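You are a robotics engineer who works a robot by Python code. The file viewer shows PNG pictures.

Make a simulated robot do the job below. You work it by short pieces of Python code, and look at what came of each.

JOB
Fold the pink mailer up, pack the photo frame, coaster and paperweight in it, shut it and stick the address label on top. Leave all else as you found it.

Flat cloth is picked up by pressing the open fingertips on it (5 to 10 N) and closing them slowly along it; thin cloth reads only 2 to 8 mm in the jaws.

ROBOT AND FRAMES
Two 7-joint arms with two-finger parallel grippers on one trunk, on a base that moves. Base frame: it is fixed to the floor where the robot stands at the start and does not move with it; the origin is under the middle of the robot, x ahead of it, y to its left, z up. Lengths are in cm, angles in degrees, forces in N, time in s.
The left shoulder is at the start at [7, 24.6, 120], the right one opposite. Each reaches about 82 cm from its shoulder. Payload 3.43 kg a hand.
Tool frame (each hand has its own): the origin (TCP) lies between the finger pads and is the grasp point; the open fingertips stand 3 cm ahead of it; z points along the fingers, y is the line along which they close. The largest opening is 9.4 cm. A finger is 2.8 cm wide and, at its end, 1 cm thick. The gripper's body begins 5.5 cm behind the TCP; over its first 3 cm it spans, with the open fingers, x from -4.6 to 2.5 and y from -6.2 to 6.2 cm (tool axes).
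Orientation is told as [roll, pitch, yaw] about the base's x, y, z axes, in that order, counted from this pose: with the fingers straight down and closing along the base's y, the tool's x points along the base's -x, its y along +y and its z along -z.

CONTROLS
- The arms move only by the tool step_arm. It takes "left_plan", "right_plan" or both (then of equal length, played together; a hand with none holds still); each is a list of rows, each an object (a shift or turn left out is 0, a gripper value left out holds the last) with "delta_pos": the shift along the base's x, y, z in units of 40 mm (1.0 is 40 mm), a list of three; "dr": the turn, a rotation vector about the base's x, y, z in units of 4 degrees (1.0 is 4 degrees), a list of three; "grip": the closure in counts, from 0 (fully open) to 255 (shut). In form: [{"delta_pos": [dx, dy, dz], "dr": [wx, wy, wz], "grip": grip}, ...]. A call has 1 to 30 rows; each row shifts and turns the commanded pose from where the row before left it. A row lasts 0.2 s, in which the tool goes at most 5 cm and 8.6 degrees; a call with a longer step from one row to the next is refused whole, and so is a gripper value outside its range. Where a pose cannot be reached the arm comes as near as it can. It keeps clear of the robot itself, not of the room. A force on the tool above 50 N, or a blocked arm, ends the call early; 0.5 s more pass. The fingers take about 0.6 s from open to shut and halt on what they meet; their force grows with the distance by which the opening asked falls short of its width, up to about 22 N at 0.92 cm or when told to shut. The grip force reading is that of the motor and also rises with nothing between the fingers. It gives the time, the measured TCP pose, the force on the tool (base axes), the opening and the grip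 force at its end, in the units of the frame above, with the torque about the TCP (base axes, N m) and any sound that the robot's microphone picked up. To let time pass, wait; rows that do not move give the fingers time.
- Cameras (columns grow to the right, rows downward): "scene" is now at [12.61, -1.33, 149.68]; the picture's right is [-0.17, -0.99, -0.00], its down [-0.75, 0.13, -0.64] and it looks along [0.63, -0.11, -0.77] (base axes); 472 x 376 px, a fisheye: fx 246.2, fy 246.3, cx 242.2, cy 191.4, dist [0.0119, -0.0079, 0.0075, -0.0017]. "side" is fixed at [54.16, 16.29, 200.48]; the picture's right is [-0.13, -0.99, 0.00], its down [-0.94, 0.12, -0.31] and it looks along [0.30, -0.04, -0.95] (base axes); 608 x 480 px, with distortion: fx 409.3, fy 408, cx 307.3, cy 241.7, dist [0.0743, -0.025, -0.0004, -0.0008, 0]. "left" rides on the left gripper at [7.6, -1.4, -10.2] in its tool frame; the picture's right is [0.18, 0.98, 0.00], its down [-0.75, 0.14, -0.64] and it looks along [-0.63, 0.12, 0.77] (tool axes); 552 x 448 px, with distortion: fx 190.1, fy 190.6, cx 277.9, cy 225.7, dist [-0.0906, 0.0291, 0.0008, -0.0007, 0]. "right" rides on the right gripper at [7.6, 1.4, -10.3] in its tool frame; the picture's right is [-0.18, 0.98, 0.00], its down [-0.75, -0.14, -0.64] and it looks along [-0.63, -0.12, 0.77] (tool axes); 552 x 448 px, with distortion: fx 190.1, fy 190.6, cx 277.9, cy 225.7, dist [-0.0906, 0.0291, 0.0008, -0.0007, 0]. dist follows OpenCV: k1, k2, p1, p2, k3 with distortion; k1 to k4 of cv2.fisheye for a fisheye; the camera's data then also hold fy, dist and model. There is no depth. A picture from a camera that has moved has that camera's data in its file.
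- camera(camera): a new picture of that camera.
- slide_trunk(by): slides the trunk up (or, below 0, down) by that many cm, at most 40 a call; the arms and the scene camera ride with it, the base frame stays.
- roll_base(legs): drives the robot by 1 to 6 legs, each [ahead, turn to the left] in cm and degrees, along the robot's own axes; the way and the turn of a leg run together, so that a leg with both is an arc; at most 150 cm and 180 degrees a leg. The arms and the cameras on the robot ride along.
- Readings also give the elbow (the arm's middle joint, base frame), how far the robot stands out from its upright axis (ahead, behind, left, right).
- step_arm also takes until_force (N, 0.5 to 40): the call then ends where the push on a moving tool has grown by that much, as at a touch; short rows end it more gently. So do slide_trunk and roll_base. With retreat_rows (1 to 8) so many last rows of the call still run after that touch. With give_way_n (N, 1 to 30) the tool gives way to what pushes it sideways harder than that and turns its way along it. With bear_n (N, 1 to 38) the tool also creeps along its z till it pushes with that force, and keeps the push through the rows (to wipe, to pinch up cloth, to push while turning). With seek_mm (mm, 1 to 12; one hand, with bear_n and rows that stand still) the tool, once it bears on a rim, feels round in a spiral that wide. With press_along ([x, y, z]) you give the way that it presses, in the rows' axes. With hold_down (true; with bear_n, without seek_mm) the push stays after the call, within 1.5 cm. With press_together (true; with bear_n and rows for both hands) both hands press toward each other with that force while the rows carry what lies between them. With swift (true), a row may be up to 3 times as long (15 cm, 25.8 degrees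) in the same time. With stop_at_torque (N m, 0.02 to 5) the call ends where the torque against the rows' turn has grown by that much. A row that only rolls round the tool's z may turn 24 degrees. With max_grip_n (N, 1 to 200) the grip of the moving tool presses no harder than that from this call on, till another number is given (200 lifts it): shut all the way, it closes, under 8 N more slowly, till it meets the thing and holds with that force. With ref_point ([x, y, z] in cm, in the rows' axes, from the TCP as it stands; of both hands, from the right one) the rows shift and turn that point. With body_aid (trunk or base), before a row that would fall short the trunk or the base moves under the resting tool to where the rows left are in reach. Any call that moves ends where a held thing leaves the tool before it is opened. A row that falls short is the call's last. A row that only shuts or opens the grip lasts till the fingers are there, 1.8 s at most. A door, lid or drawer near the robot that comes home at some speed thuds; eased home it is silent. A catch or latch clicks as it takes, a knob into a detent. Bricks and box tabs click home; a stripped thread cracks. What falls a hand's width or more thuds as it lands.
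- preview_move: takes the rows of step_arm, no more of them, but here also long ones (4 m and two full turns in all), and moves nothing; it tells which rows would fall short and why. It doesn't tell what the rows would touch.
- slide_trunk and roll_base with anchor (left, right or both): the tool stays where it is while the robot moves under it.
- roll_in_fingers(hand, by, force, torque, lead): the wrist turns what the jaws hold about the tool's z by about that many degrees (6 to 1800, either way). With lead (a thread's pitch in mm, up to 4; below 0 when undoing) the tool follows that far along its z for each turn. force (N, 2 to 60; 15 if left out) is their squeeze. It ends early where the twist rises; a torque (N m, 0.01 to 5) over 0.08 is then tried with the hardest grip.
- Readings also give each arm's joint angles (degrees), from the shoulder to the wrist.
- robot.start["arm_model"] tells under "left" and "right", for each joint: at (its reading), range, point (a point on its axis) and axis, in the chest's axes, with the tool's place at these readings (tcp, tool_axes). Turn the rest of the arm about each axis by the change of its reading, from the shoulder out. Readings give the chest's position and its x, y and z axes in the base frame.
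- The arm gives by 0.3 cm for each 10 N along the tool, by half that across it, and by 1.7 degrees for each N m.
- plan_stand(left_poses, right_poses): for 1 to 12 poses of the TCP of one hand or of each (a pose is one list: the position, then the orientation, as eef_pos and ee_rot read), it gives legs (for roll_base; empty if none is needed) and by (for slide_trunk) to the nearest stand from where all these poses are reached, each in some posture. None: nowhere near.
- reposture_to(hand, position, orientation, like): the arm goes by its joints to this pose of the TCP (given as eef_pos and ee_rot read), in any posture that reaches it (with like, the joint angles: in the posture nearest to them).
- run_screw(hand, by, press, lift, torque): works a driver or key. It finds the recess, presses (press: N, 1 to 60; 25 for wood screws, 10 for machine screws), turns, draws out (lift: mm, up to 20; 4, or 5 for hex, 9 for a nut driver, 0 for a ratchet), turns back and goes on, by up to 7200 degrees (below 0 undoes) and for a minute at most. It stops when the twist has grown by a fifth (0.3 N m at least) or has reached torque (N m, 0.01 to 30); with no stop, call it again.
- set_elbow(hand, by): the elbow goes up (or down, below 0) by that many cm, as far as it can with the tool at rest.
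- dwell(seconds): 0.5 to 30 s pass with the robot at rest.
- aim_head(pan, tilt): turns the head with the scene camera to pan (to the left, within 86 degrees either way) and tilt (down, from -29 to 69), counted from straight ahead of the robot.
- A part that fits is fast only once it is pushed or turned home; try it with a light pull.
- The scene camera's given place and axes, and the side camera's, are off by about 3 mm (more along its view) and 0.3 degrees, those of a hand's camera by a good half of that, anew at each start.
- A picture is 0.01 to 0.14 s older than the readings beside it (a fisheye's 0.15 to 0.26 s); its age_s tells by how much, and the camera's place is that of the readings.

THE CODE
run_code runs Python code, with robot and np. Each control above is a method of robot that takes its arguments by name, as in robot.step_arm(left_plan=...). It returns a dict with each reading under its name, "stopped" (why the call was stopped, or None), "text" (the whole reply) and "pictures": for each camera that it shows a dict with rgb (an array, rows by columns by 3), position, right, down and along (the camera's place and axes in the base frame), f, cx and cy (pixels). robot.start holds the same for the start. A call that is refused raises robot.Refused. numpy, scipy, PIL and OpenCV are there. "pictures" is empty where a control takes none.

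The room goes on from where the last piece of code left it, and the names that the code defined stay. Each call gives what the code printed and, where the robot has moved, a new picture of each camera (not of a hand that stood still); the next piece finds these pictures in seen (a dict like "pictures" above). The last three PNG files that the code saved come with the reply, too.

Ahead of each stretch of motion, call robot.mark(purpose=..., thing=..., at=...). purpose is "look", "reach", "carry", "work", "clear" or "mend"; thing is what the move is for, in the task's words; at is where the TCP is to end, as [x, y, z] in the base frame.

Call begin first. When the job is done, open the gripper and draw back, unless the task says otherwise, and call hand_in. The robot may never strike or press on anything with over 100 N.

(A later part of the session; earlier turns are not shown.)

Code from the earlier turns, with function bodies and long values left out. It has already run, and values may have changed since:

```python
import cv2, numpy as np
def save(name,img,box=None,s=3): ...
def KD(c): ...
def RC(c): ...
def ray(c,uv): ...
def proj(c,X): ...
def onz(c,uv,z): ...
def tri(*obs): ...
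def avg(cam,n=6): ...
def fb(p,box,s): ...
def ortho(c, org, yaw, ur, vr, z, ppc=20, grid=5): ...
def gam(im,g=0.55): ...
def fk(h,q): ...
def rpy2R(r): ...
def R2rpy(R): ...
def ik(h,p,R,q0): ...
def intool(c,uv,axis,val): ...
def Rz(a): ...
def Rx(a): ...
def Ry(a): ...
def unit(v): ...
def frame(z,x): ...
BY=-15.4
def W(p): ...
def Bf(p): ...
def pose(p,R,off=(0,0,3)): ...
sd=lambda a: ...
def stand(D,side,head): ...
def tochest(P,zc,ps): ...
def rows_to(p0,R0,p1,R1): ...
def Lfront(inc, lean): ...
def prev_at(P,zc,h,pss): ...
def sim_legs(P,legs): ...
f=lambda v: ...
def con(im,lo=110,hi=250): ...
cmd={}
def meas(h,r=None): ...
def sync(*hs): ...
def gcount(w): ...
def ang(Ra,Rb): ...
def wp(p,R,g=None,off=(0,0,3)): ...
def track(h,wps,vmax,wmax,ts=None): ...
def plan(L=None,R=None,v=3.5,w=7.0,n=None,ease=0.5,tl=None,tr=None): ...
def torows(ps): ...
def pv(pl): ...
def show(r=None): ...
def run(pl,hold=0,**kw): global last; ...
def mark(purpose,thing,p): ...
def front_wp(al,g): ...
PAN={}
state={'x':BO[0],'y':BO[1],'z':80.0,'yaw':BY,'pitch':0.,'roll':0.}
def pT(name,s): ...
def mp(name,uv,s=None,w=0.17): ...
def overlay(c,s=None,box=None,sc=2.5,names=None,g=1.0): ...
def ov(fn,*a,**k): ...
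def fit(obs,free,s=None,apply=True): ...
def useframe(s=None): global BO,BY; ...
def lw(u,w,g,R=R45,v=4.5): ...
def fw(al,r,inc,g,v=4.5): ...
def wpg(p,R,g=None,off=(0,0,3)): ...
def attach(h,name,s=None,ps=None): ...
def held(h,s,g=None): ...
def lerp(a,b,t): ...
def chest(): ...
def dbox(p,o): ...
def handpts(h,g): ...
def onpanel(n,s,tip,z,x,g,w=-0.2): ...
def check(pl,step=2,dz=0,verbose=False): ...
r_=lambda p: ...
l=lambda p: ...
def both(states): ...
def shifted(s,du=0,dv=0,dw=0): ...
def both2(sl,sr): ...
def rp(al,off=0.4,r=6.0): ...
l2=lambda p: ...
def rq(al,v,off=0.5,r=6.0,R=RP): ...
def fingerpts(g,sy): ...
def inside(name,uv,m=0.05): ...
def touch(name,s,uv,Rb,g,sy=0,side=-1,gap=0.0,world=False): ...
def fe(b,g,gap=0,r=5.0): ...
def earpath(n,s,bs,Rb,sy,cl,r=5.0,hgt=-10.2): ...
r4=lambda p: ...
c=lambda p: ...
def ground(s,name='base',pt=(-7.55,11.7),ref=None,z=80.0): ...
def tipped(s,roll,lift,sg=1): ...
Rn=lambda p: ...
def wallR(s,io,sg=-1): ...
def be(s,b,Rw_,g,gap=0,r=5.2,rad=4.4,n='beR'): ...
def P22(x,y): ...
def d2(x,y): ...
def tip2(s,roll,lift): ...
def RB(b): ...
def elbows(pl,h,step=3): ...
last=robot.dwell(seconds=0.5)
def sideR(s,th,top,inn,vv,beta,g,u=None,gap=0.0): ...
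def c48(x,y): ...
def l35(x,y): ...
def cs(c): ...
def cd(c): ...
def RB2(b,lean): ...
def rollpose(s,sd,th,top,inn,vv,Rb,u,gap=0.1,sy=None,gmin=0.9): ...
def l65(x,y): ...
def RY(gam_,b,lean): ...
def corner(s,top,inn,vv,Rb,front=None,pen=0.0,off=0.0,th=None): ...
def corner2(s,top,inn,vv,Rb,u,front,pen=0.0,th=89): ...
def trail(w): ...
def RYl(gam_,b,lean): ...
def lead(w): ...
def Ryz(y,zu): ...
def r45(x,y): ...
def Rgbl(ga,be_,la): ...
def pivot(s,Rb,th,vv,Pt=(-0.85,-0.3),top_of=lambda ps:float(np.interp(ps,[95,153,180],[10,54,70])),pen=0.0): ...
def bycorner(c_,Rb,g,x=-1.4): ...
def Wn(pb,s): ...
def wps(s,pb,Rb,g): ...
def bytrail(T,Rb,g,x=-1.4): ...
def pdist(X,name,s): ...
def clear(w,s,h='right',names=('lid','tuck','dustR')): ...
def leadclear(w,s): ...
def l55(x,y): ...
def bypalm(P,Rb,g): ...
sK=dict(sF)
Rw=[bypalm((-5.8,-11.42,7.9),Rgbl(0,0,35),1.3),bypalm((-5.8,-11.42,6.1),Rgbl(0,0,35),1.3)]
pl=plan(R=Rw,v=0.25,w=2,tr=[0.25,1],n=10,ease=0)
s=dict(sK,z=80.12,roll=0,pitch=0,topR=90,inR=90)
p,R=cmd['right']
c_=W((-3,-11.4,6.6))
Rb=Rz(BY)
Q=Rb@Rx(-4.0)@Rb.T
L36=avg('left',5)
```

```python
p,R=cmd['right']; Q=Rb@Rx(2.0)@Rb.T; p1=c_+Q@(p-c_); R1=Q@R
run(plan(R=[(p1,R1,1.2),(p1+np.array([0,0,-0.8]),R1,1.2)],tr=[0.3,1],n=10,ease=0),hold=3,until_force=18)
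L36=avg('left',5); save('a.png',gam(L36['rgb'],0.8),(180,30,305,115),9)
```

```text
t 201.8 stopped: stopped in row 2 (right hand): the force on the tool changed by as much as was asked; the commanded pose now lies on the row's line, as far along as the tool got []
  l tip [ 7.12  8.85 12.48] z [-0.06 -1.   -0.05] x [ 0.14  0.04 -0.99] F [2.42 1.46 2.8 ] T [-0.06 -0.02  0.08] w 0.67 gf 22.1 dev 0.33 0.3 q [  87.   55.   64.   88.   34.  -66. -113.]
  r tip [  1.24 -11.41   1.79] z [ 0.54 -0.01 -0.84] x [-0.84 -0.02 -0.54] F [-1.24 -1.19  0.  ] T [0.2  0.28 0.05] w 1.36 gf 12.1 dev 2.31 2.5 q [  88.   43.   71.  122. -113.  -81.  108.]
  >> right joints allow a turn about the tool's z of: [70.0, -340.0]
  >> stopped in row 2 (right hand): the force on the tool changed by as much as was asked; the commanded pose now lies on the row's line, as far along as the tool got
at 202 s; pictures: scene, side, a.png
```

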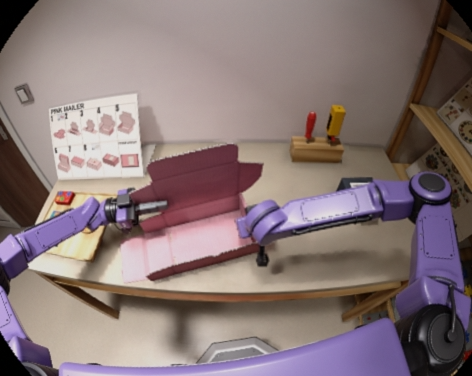

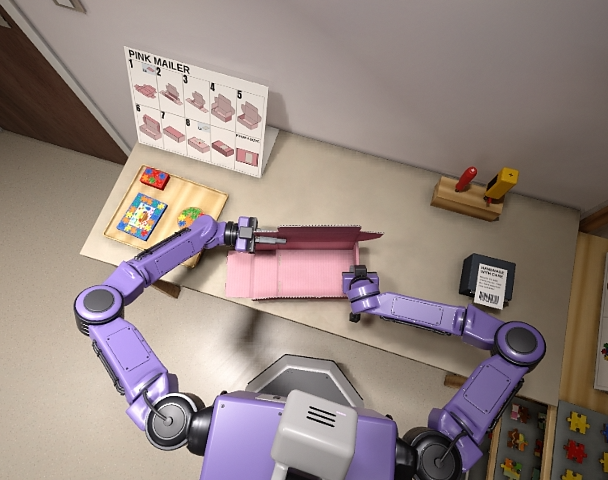

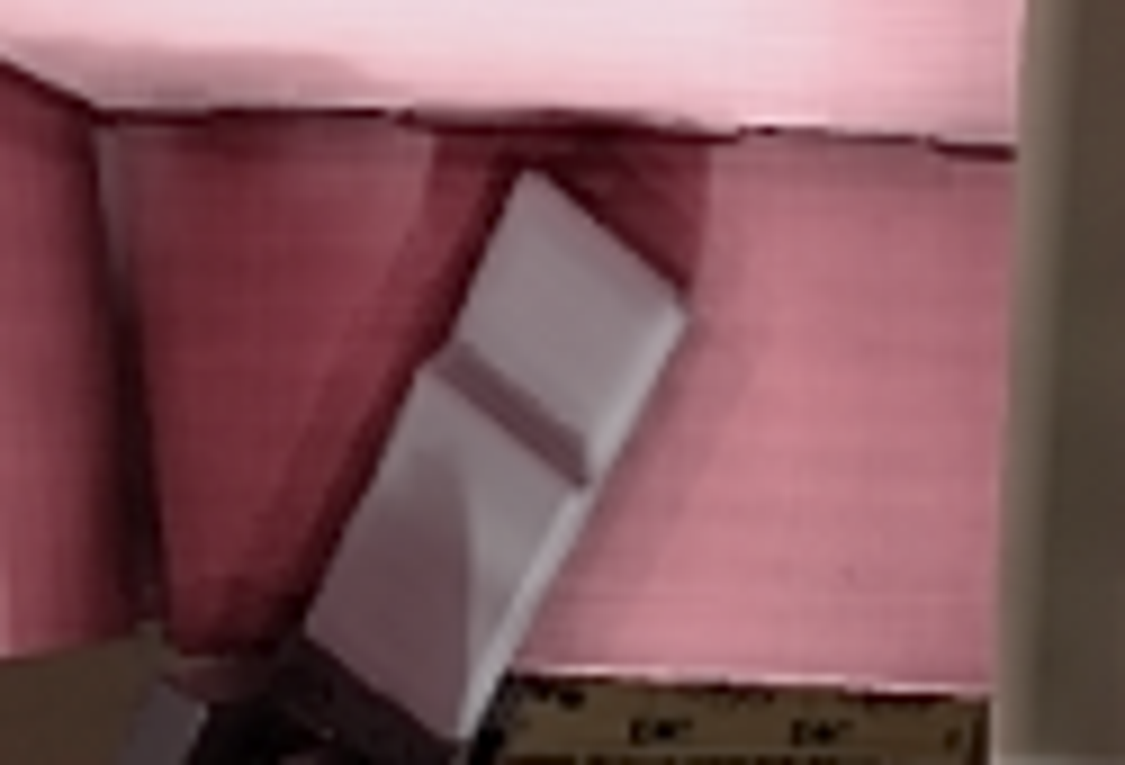

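```python
import inspect
R70=avg('right',8); S70=avg('scene',6); D70=avg('side',6); L70=avg('left',6)
save('a.png',gam(R70['rgb'],0.7),None,2.2)
save('b.png',gam(L70['rgb'],0.7),None,2.2)
save('c.png',gam(D70['rgb'],0.8),None,2.0)
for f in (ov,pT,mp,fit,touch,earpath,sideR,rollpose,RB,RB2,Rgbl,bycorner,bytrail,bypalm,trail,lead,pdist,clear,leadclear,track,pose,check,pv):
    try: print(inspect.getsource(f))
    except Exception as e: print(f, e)
print(PAN); print(state)
```

```text
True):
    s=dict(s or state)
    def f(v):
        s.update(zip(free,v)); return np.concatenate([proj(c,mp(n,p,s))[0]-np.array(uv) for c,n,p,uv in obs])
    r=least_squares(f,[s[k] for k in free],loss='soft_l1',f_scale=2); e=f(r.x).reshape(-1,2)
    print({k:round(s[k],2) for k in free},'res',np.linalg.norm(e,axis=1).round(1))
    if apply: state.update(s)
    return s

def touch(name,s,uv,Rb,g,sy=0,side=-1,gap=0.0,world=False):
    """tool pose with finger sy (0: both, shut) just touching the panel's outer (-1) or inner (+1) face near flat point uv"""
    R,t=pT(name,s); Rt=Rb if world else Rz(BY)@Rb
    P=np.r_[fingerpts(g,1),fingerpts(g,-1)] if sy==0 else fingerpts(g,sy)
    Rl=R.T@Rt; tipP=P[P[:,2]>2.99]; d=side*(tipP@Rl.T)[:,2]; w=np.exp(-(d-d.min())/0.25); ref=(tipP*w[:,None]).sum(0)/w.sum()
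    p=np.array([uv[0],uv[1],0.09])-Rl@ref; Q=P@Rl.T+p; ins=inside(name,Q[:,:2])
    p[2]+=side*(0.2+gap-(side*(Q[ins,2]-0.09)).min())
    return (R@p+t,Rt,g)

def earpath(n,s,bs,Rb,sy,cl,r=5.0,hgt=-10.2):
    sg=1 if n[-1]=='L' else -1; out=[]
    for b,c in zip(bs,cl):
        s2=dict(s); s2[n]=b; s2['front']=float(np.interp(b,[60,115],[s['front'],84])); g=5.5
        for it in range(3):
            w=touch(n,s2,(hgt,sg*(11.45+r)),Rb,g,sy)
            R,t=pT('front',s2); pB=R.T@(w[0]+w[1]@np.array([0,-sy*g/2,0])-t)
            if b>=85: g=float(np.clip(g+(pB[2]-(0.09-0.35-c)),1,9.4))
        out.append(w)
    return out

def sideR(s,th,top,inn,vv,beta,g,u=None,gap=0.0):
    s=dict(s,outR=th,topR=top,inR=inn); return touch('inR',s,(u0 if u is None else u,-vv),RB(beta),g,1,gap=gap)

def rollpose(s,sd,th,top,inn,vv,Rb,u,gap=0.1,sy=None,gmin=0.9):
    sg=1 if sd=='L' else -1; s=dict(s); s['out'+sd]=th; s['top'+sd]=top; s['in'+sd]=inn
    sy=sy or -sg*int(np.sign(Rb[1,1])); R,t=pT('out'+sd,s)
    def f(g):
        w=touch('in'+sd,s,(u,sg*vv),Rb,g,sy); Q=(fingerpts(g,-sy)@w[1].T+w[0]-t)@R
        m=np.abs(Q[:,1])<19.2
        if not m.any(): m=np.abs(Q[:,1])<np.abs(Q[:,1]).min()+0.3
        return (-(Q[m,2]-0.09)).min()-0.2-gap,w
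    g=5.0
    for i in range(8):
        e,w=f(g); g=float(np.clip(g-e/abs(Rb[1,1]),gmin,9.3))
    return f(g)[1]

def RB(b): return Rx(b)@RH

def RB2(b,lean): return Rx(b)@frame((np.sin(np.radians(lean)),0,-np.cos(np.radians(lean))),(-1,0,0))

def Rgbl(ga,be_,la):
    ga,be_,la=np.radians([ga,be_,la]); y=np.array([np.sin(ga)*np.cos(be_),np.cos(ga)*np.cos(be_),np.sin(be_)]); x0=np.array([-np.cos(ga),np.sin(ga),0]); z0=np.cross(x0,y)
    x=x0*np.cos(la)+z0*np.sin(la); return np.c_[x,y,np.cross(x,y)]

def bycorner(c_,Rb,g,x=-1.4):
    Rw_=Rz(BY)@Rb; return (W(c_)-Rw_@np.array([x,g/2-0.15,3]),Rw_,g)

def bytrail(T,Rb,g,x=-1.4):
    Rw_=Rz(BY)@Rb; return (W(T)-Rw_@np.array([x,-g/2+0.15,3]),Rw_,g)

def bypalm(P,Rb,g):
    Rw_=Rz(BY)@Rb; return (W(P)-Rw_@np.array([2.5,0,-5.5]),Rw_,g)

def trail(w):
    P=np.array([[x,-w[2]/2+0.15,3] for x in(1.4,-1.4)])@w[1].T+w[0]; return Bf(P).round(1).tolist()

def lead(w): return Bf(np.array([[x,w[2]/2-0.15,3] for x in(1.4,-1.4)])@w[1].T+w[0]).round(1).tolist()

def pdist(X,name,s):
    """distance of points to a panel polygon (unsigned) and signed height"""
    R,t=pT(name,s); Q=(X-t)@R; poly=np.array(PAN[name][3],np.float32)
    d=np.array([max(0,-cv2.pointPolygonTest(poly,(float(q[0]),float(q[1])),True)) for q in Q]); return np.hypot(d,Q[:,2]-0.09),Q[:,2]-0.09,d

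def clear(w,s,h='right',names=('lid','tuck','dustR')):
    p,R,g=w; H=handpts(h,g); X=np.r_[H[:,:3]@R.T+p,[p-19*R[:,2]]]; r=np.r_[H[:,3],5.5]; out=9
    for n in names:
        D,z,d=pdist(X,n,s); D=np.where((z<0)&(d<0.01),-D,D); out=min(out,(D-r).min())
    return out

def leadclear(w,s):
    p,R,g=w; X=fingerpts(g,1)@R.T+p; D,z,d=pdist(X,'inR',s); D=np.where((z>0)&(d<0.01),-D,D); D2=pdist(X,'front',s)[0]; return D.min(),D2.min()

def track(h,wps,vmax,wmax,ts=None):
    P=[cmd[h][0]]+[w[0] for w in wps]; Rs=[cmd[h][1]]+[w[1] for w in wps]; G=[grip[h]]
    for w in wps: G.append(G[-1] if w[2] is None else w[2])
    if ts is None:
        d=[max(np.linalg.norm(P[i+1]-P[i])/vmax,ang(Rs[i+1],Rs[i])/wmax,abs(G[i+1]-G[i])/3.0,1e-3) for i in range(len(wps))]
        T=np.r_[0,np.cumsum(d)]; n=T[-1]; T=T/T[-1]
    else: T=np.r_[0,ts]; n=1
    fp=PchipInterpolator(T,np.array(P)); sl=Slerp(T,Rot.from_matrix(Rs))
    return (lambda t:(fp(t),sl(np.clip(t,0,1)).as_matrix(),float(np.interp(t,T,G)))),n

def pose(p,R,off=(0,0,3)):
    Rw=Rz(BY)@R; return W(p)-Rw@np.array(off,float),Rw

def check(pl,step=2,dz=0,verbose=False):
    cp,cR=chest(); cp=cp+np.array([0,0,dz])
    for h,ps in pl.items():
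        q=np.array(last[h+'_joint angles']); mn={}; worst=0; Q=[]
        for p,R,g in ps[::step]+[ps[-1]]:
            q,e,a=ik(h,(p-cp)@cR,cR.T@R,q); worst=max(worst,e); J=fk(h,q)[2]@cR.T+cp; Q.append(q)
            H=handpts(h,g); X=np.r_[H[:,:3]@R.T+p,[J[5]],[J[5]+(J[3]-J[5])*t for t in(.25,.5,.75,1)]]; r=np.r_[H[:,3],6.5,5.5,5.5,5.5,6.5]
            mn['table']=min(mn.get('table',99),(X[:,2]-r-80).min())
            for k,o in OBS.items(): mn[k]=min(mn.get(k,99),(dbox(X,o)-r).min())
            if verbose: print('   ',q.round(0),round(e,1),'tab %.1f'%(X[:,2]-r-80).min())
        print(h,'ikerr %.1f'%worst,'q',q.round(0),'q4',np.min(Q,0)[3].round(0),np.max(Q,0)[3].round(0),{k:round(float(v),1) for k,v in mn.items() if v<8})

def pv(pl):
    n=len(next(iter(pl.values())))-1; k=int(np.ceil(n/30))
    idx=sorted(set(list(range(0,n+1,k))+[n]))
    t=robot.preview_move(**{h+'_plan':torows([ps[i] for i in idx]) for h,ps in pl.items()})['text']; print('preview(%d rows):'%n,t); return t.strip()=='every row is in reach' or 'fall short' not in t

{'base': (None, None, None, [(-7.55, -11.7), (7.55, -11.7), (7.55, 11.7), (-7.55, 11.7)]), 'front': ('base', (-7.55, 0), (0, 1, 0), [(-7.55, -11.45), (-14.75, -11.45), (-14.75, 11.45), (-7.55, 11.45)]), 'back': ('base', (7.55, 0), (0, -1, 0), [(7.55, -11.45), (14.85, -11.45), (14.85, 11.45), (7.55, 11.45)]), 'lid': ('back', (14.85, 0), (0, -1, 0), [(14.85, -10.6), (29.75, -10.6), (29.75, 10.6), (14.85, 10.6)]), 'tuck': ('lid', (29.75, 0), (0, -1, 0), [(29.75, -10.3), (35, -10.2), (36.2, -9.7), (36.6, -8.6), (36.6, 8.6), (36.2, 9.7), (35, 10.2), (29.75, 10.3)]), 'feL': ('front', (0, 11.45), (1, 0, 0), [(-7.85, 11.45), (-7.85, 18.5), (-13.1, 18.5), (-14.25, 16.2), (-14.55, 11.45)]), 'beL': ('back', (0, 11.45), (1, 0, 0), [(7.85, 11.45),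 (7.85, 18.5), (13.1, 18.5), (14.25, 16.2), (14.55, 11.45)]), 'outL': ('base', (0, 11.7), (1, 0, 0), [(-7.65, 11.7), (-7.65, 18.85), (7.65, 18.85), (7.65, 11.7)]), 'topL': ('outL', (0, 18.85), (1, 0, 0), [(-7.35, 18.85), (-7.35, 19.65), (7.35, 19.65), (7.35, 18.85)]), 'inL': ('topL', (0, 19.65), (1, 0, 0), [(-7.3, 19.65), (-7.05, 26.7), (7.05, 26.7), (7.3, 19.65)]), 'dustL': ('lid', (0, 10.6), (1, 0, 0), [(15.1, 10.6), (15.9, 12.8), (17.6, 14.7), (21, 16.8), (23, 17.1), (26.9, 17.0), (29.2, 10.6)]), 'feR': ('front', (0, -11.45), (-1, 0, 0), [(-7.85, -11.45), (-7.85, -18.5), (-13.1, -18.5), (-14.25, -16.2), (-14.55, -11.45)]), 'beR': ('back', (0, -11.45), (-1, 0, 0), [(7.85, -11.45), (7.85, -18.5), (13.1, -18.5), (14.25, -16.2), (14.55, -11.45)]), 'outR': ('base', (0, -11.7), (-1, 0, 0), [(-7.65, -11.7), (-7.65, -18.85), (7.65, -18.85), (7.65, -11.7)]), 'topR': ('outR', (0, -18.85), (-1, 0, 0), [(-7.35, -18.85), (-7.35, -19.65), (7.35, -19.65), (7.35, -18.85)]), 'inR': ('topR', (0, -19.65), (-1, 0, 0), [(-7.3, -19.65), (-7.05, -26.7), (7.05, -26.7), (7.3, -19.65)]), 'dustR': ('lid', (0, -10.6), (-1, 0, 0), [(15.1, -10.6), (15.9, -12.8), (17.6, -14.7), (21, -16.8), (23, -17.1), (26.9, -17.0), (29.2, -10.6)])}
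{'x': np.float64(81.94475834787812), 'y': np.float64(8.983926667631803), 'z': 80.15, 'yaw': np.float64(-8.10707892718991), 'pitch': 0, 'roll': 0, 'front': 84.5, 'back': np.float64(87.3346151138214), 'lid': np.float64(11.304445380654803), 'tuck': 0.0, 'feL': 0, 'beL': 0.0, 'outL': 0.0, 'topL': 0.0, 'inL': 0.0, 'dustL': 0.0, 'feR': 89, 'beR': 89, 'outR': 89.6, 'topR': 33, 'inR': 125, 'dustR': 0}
at 202 s; pictures: a.png, b.png, c.png
```

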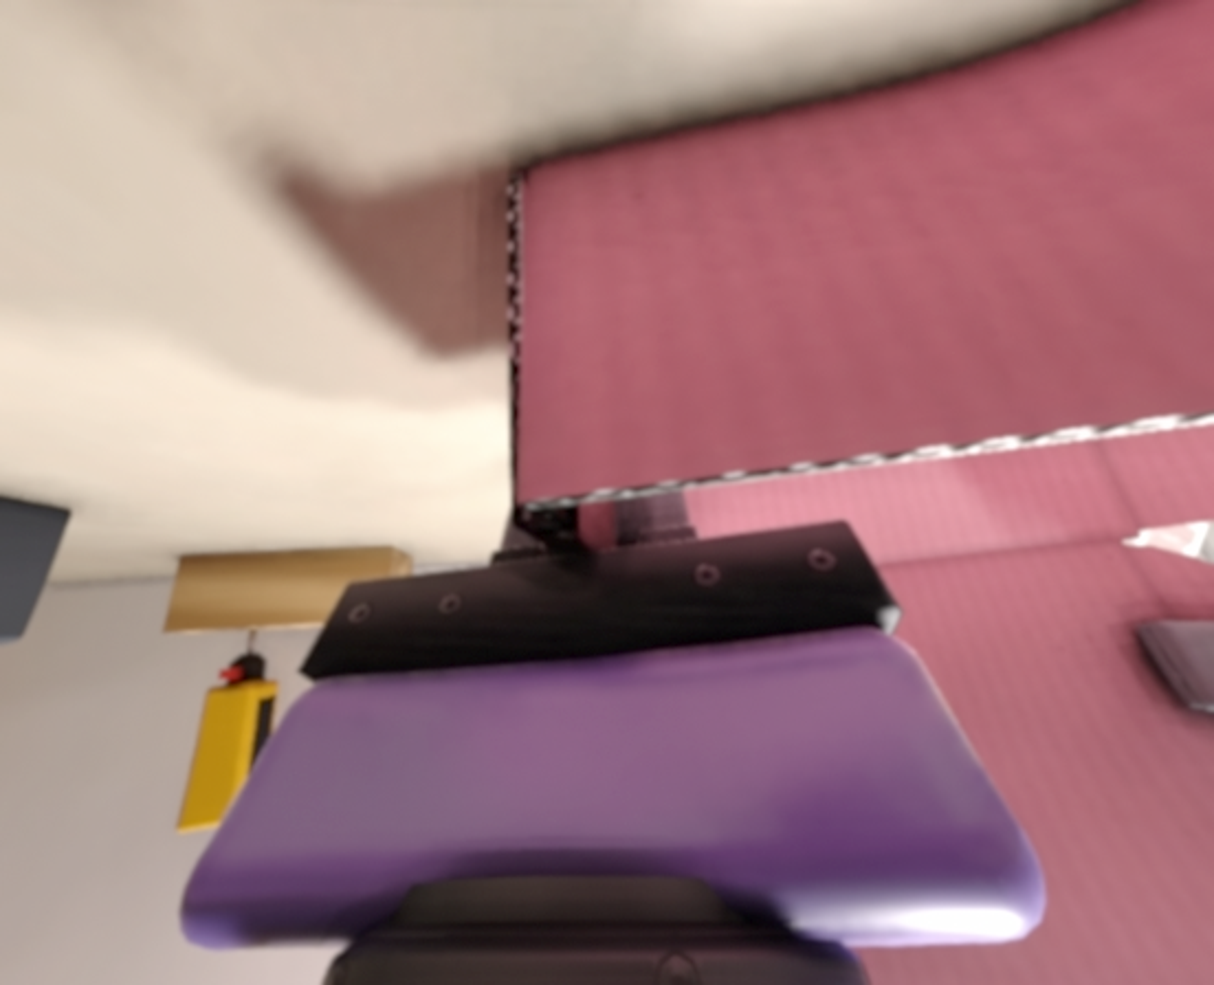

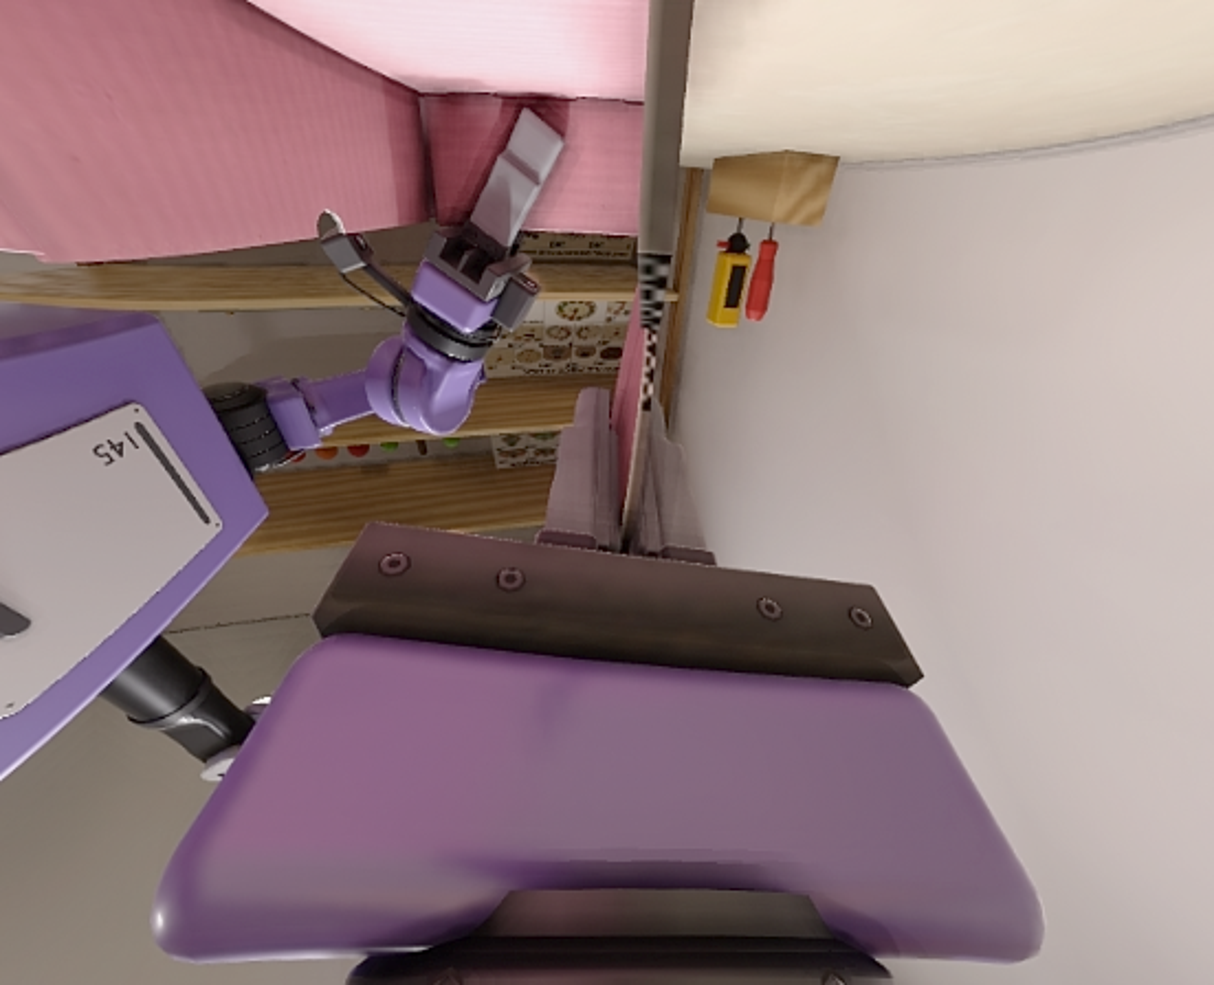

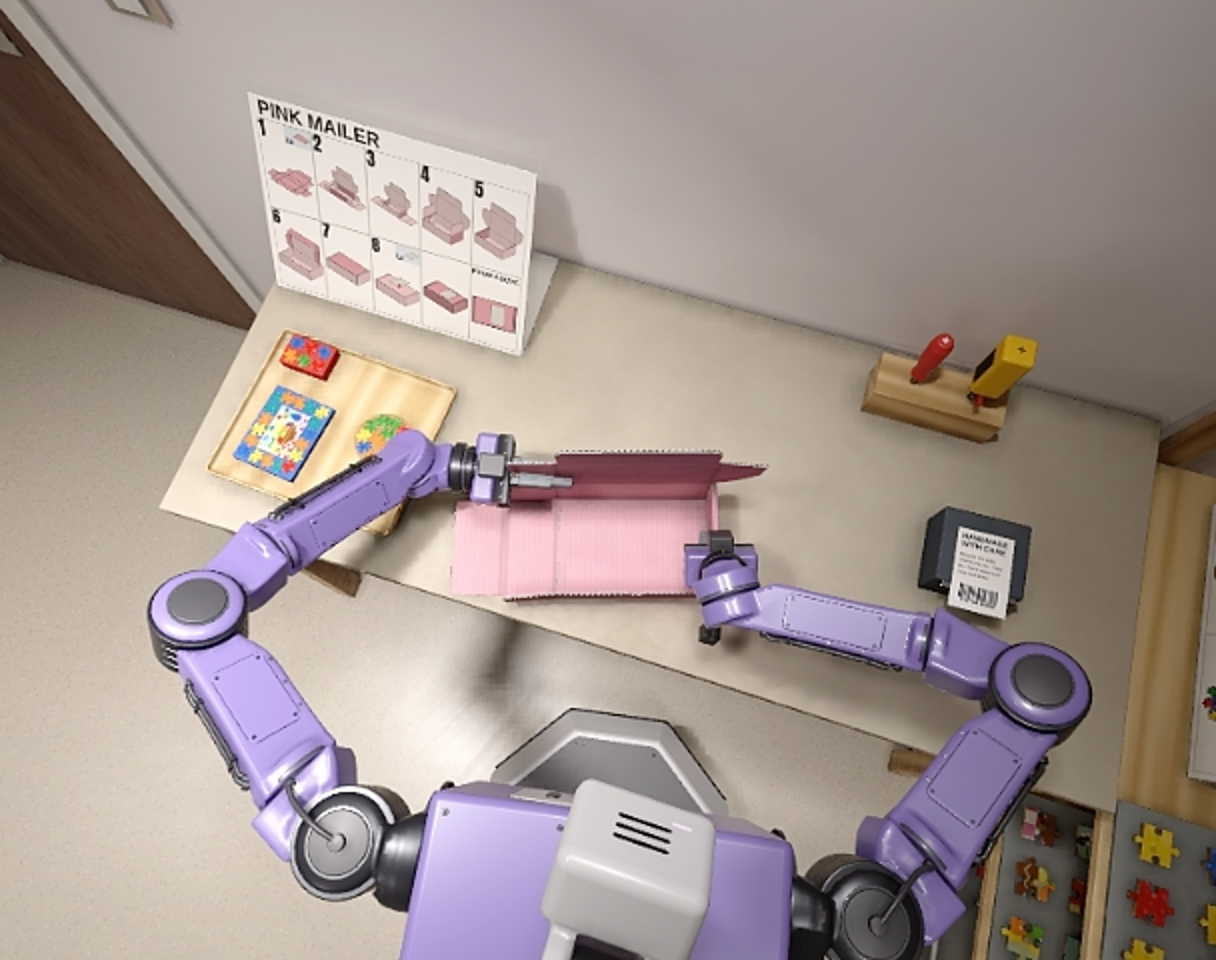

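```python
L70=avg('left',16)
save('a.png',gam(L70['rgb'],0.8),(180,25,305,120),10)
save('b.png',gam(R70['rgb'],0.45),(215,205,325,275),10)
save('c.png',gam(S70['rgb'],0.8),(140,100,400,300),4.6)
```

```text
at 202 s; pictures: a.png, b.png, c.png
```

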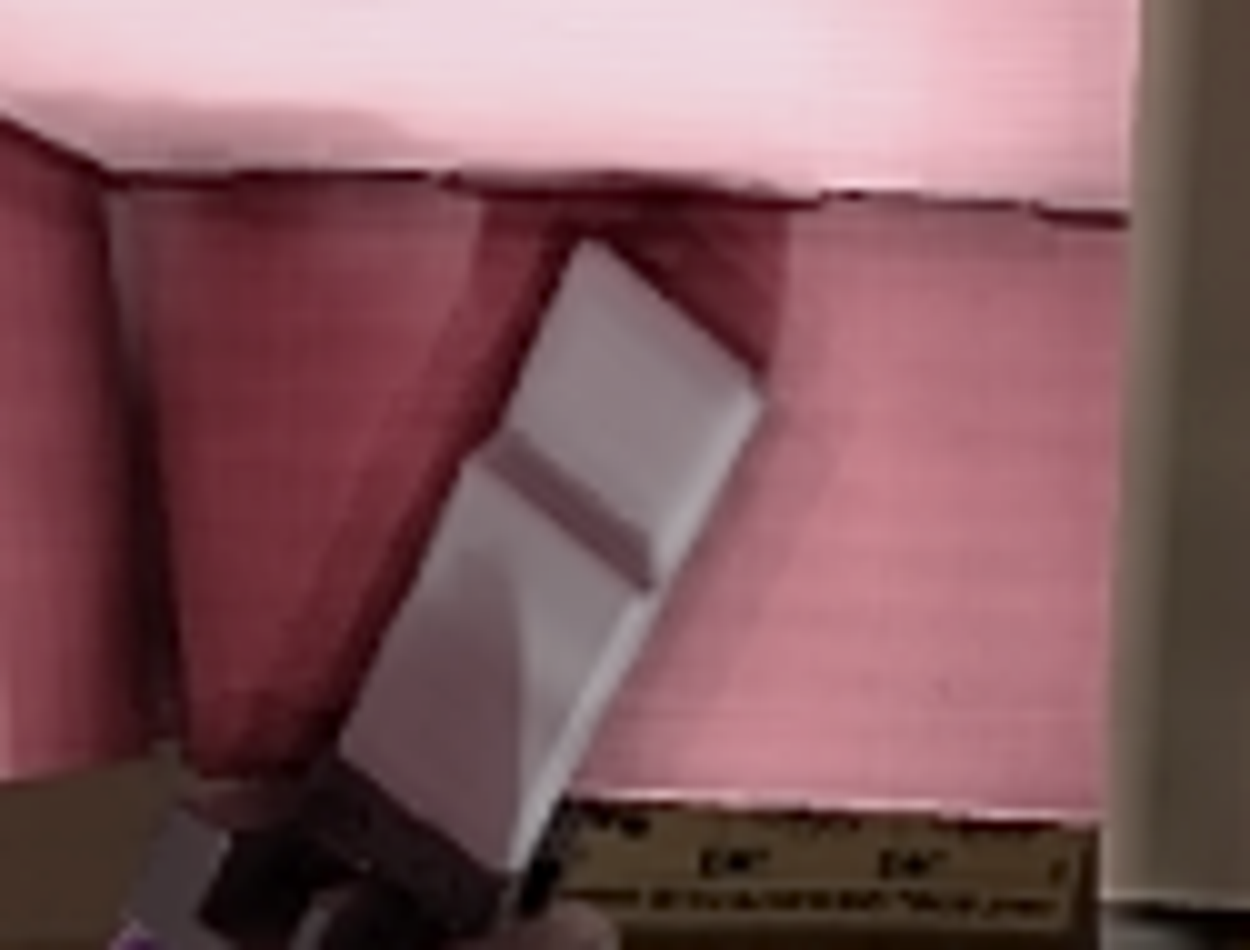

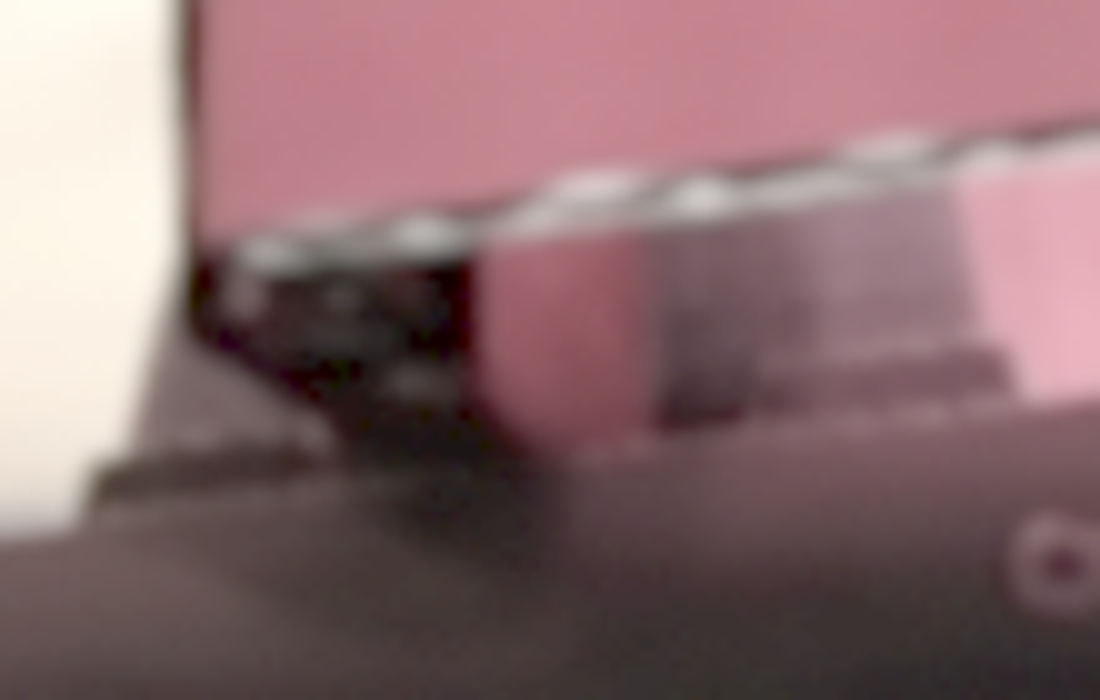

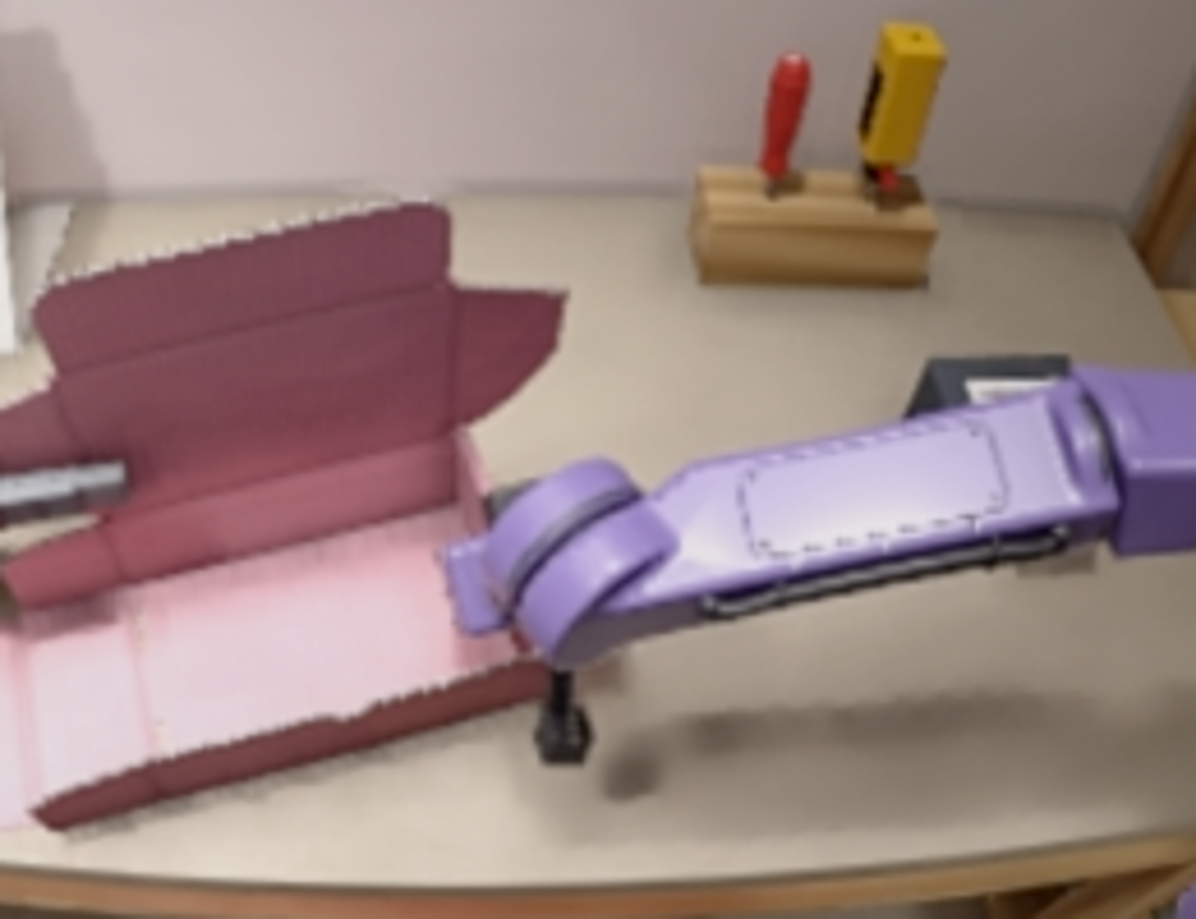

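```python
p0,R0=meas('right')
mark('work','right inner wall of the mailer',p0+np.array([0,0,-0.3]))
rows=torows([(p0,R0,1.2)]*5)
last=robot.step_arm(right_plan=rows,bear_n=32,press_along=[0,0,-1],hold_down=True)
show()
L71=avg('left',12); R71=avg('right',6)
save('a.png',gam(L71['rgb'],0.8),(180,25,305,120),10)
save('b.png',gam(R71['rgb'],0.45),(215,205,325,275),10)
```

```text
t 203.3 stopped: None [('heard', 'click, click')]
  l tip [ 6.98  8.98 12.5 ] z [-0.06 -1.   -0.05] x [ 0.14  0.04 -0.99] F [1.24 0.48 1.5 ] T [ 0.42 -0.06  0.15] w 0.67 gf 22.2 dev 0.43 0.6 q [  87.   55.   64.   88.   34.  -66. -113.]
  r tip [  1.07 -11.33   1.52] z [ 0.53  0.   -0.85] x [-0.85 -0.03 -0.53] F [-1.28 -5.94 31.4 ] T [0.16 1.38 0.02] w 1.4 gf 5.6 dev 0.27 1.2 q [  88.   43.   71.  122. -113.  -80.  106.]
  >> right joints allow a turn about the tool's z of: [70.0, -340.0]
  >> heard: click, click
at 203 s; pictures: scene, right, side, a.png, b.png
```

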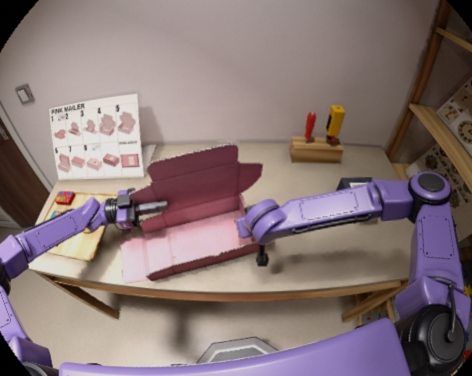

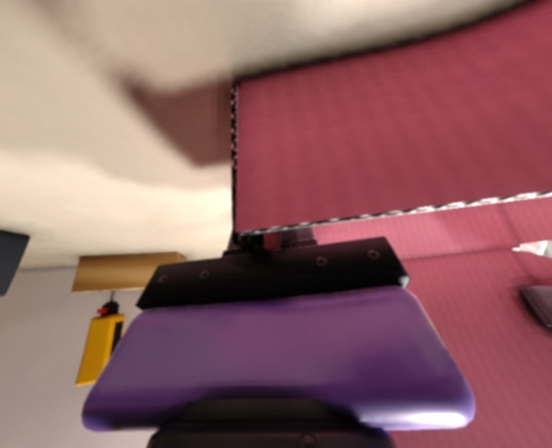

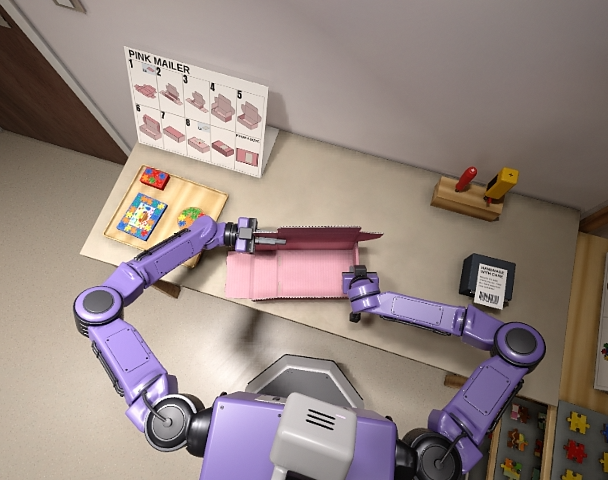

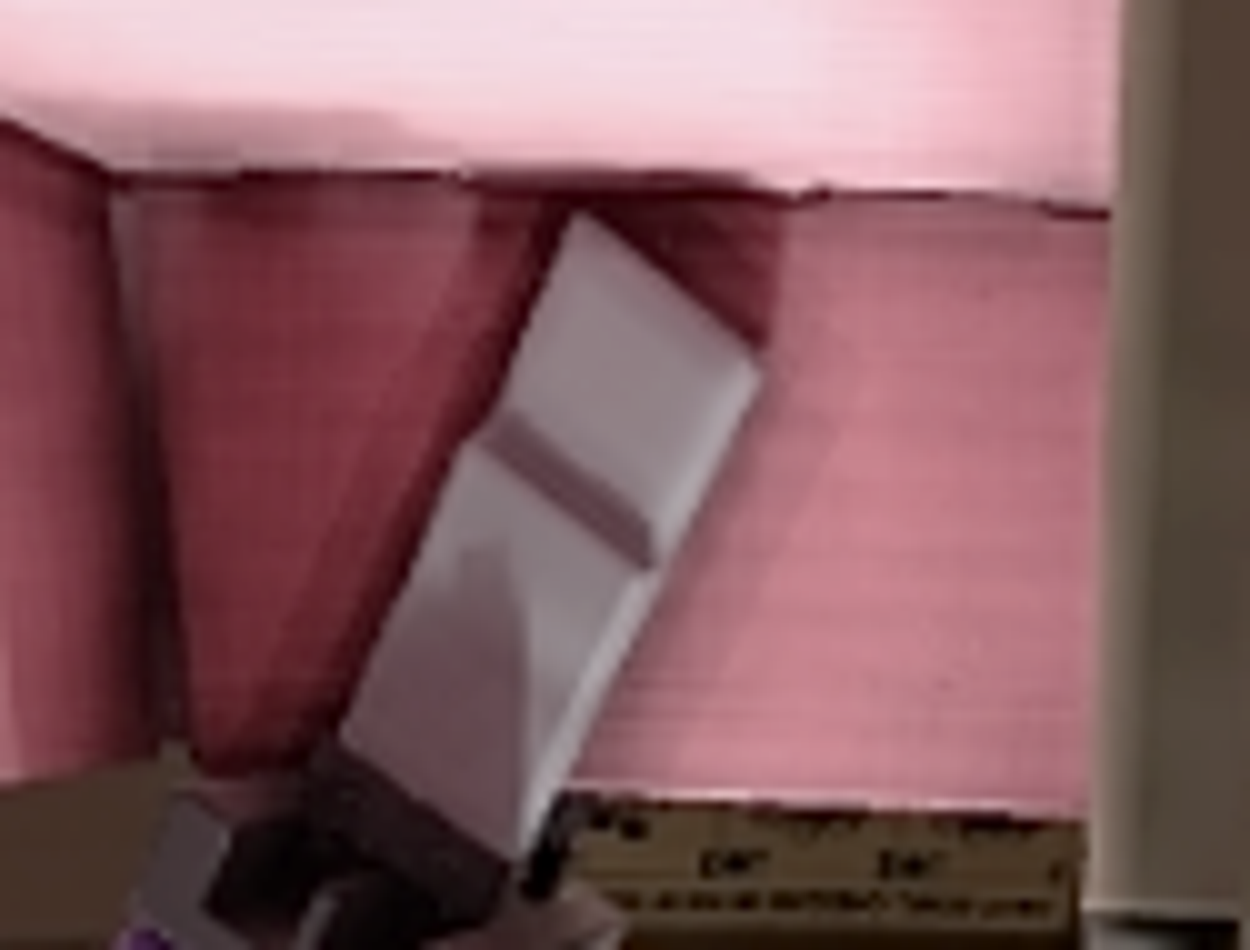

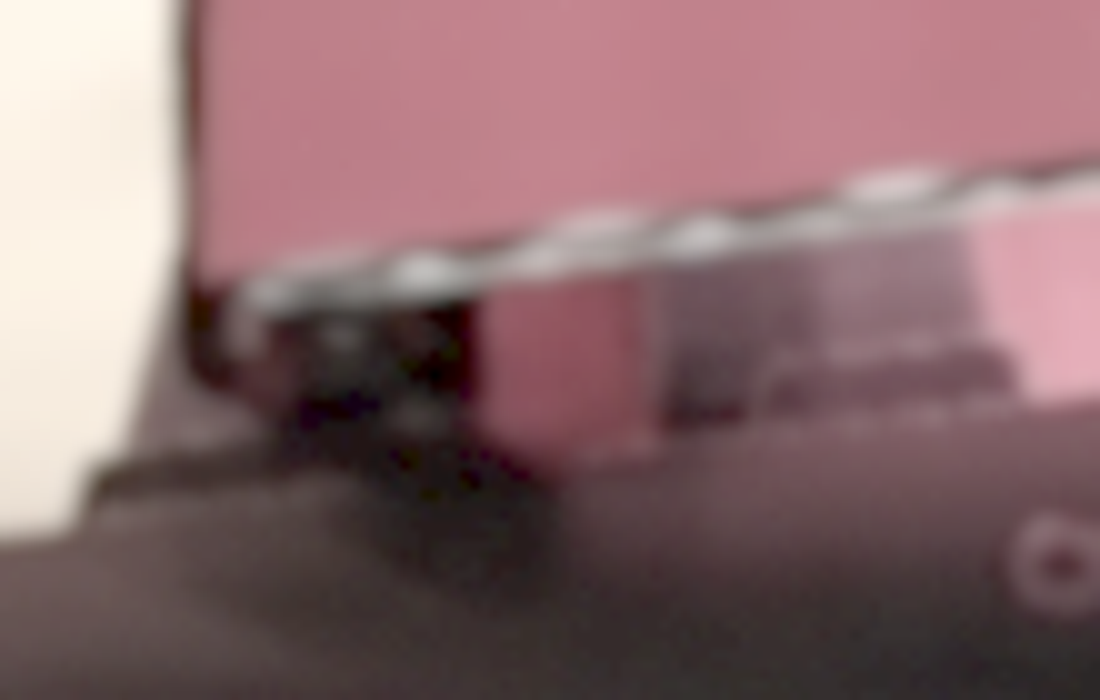

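```python
S71=avg('scene',8); D71=avg('side',8)
state.update(outR=90,topR=90,inR=90,feR=90,beR=90,front=86.5)
ov('a.png',cs(S71),state,box=(100,130,320,300),sc=5.4)
ov('b.png',cd(D71),state,box=(200,200,410,320),sc=5.8)
ov('c.png',L71,state,box=(0,0,552,448),sc=2.2)
```

```text
at 203 s; pictures: a.png, b.png, c.png
```

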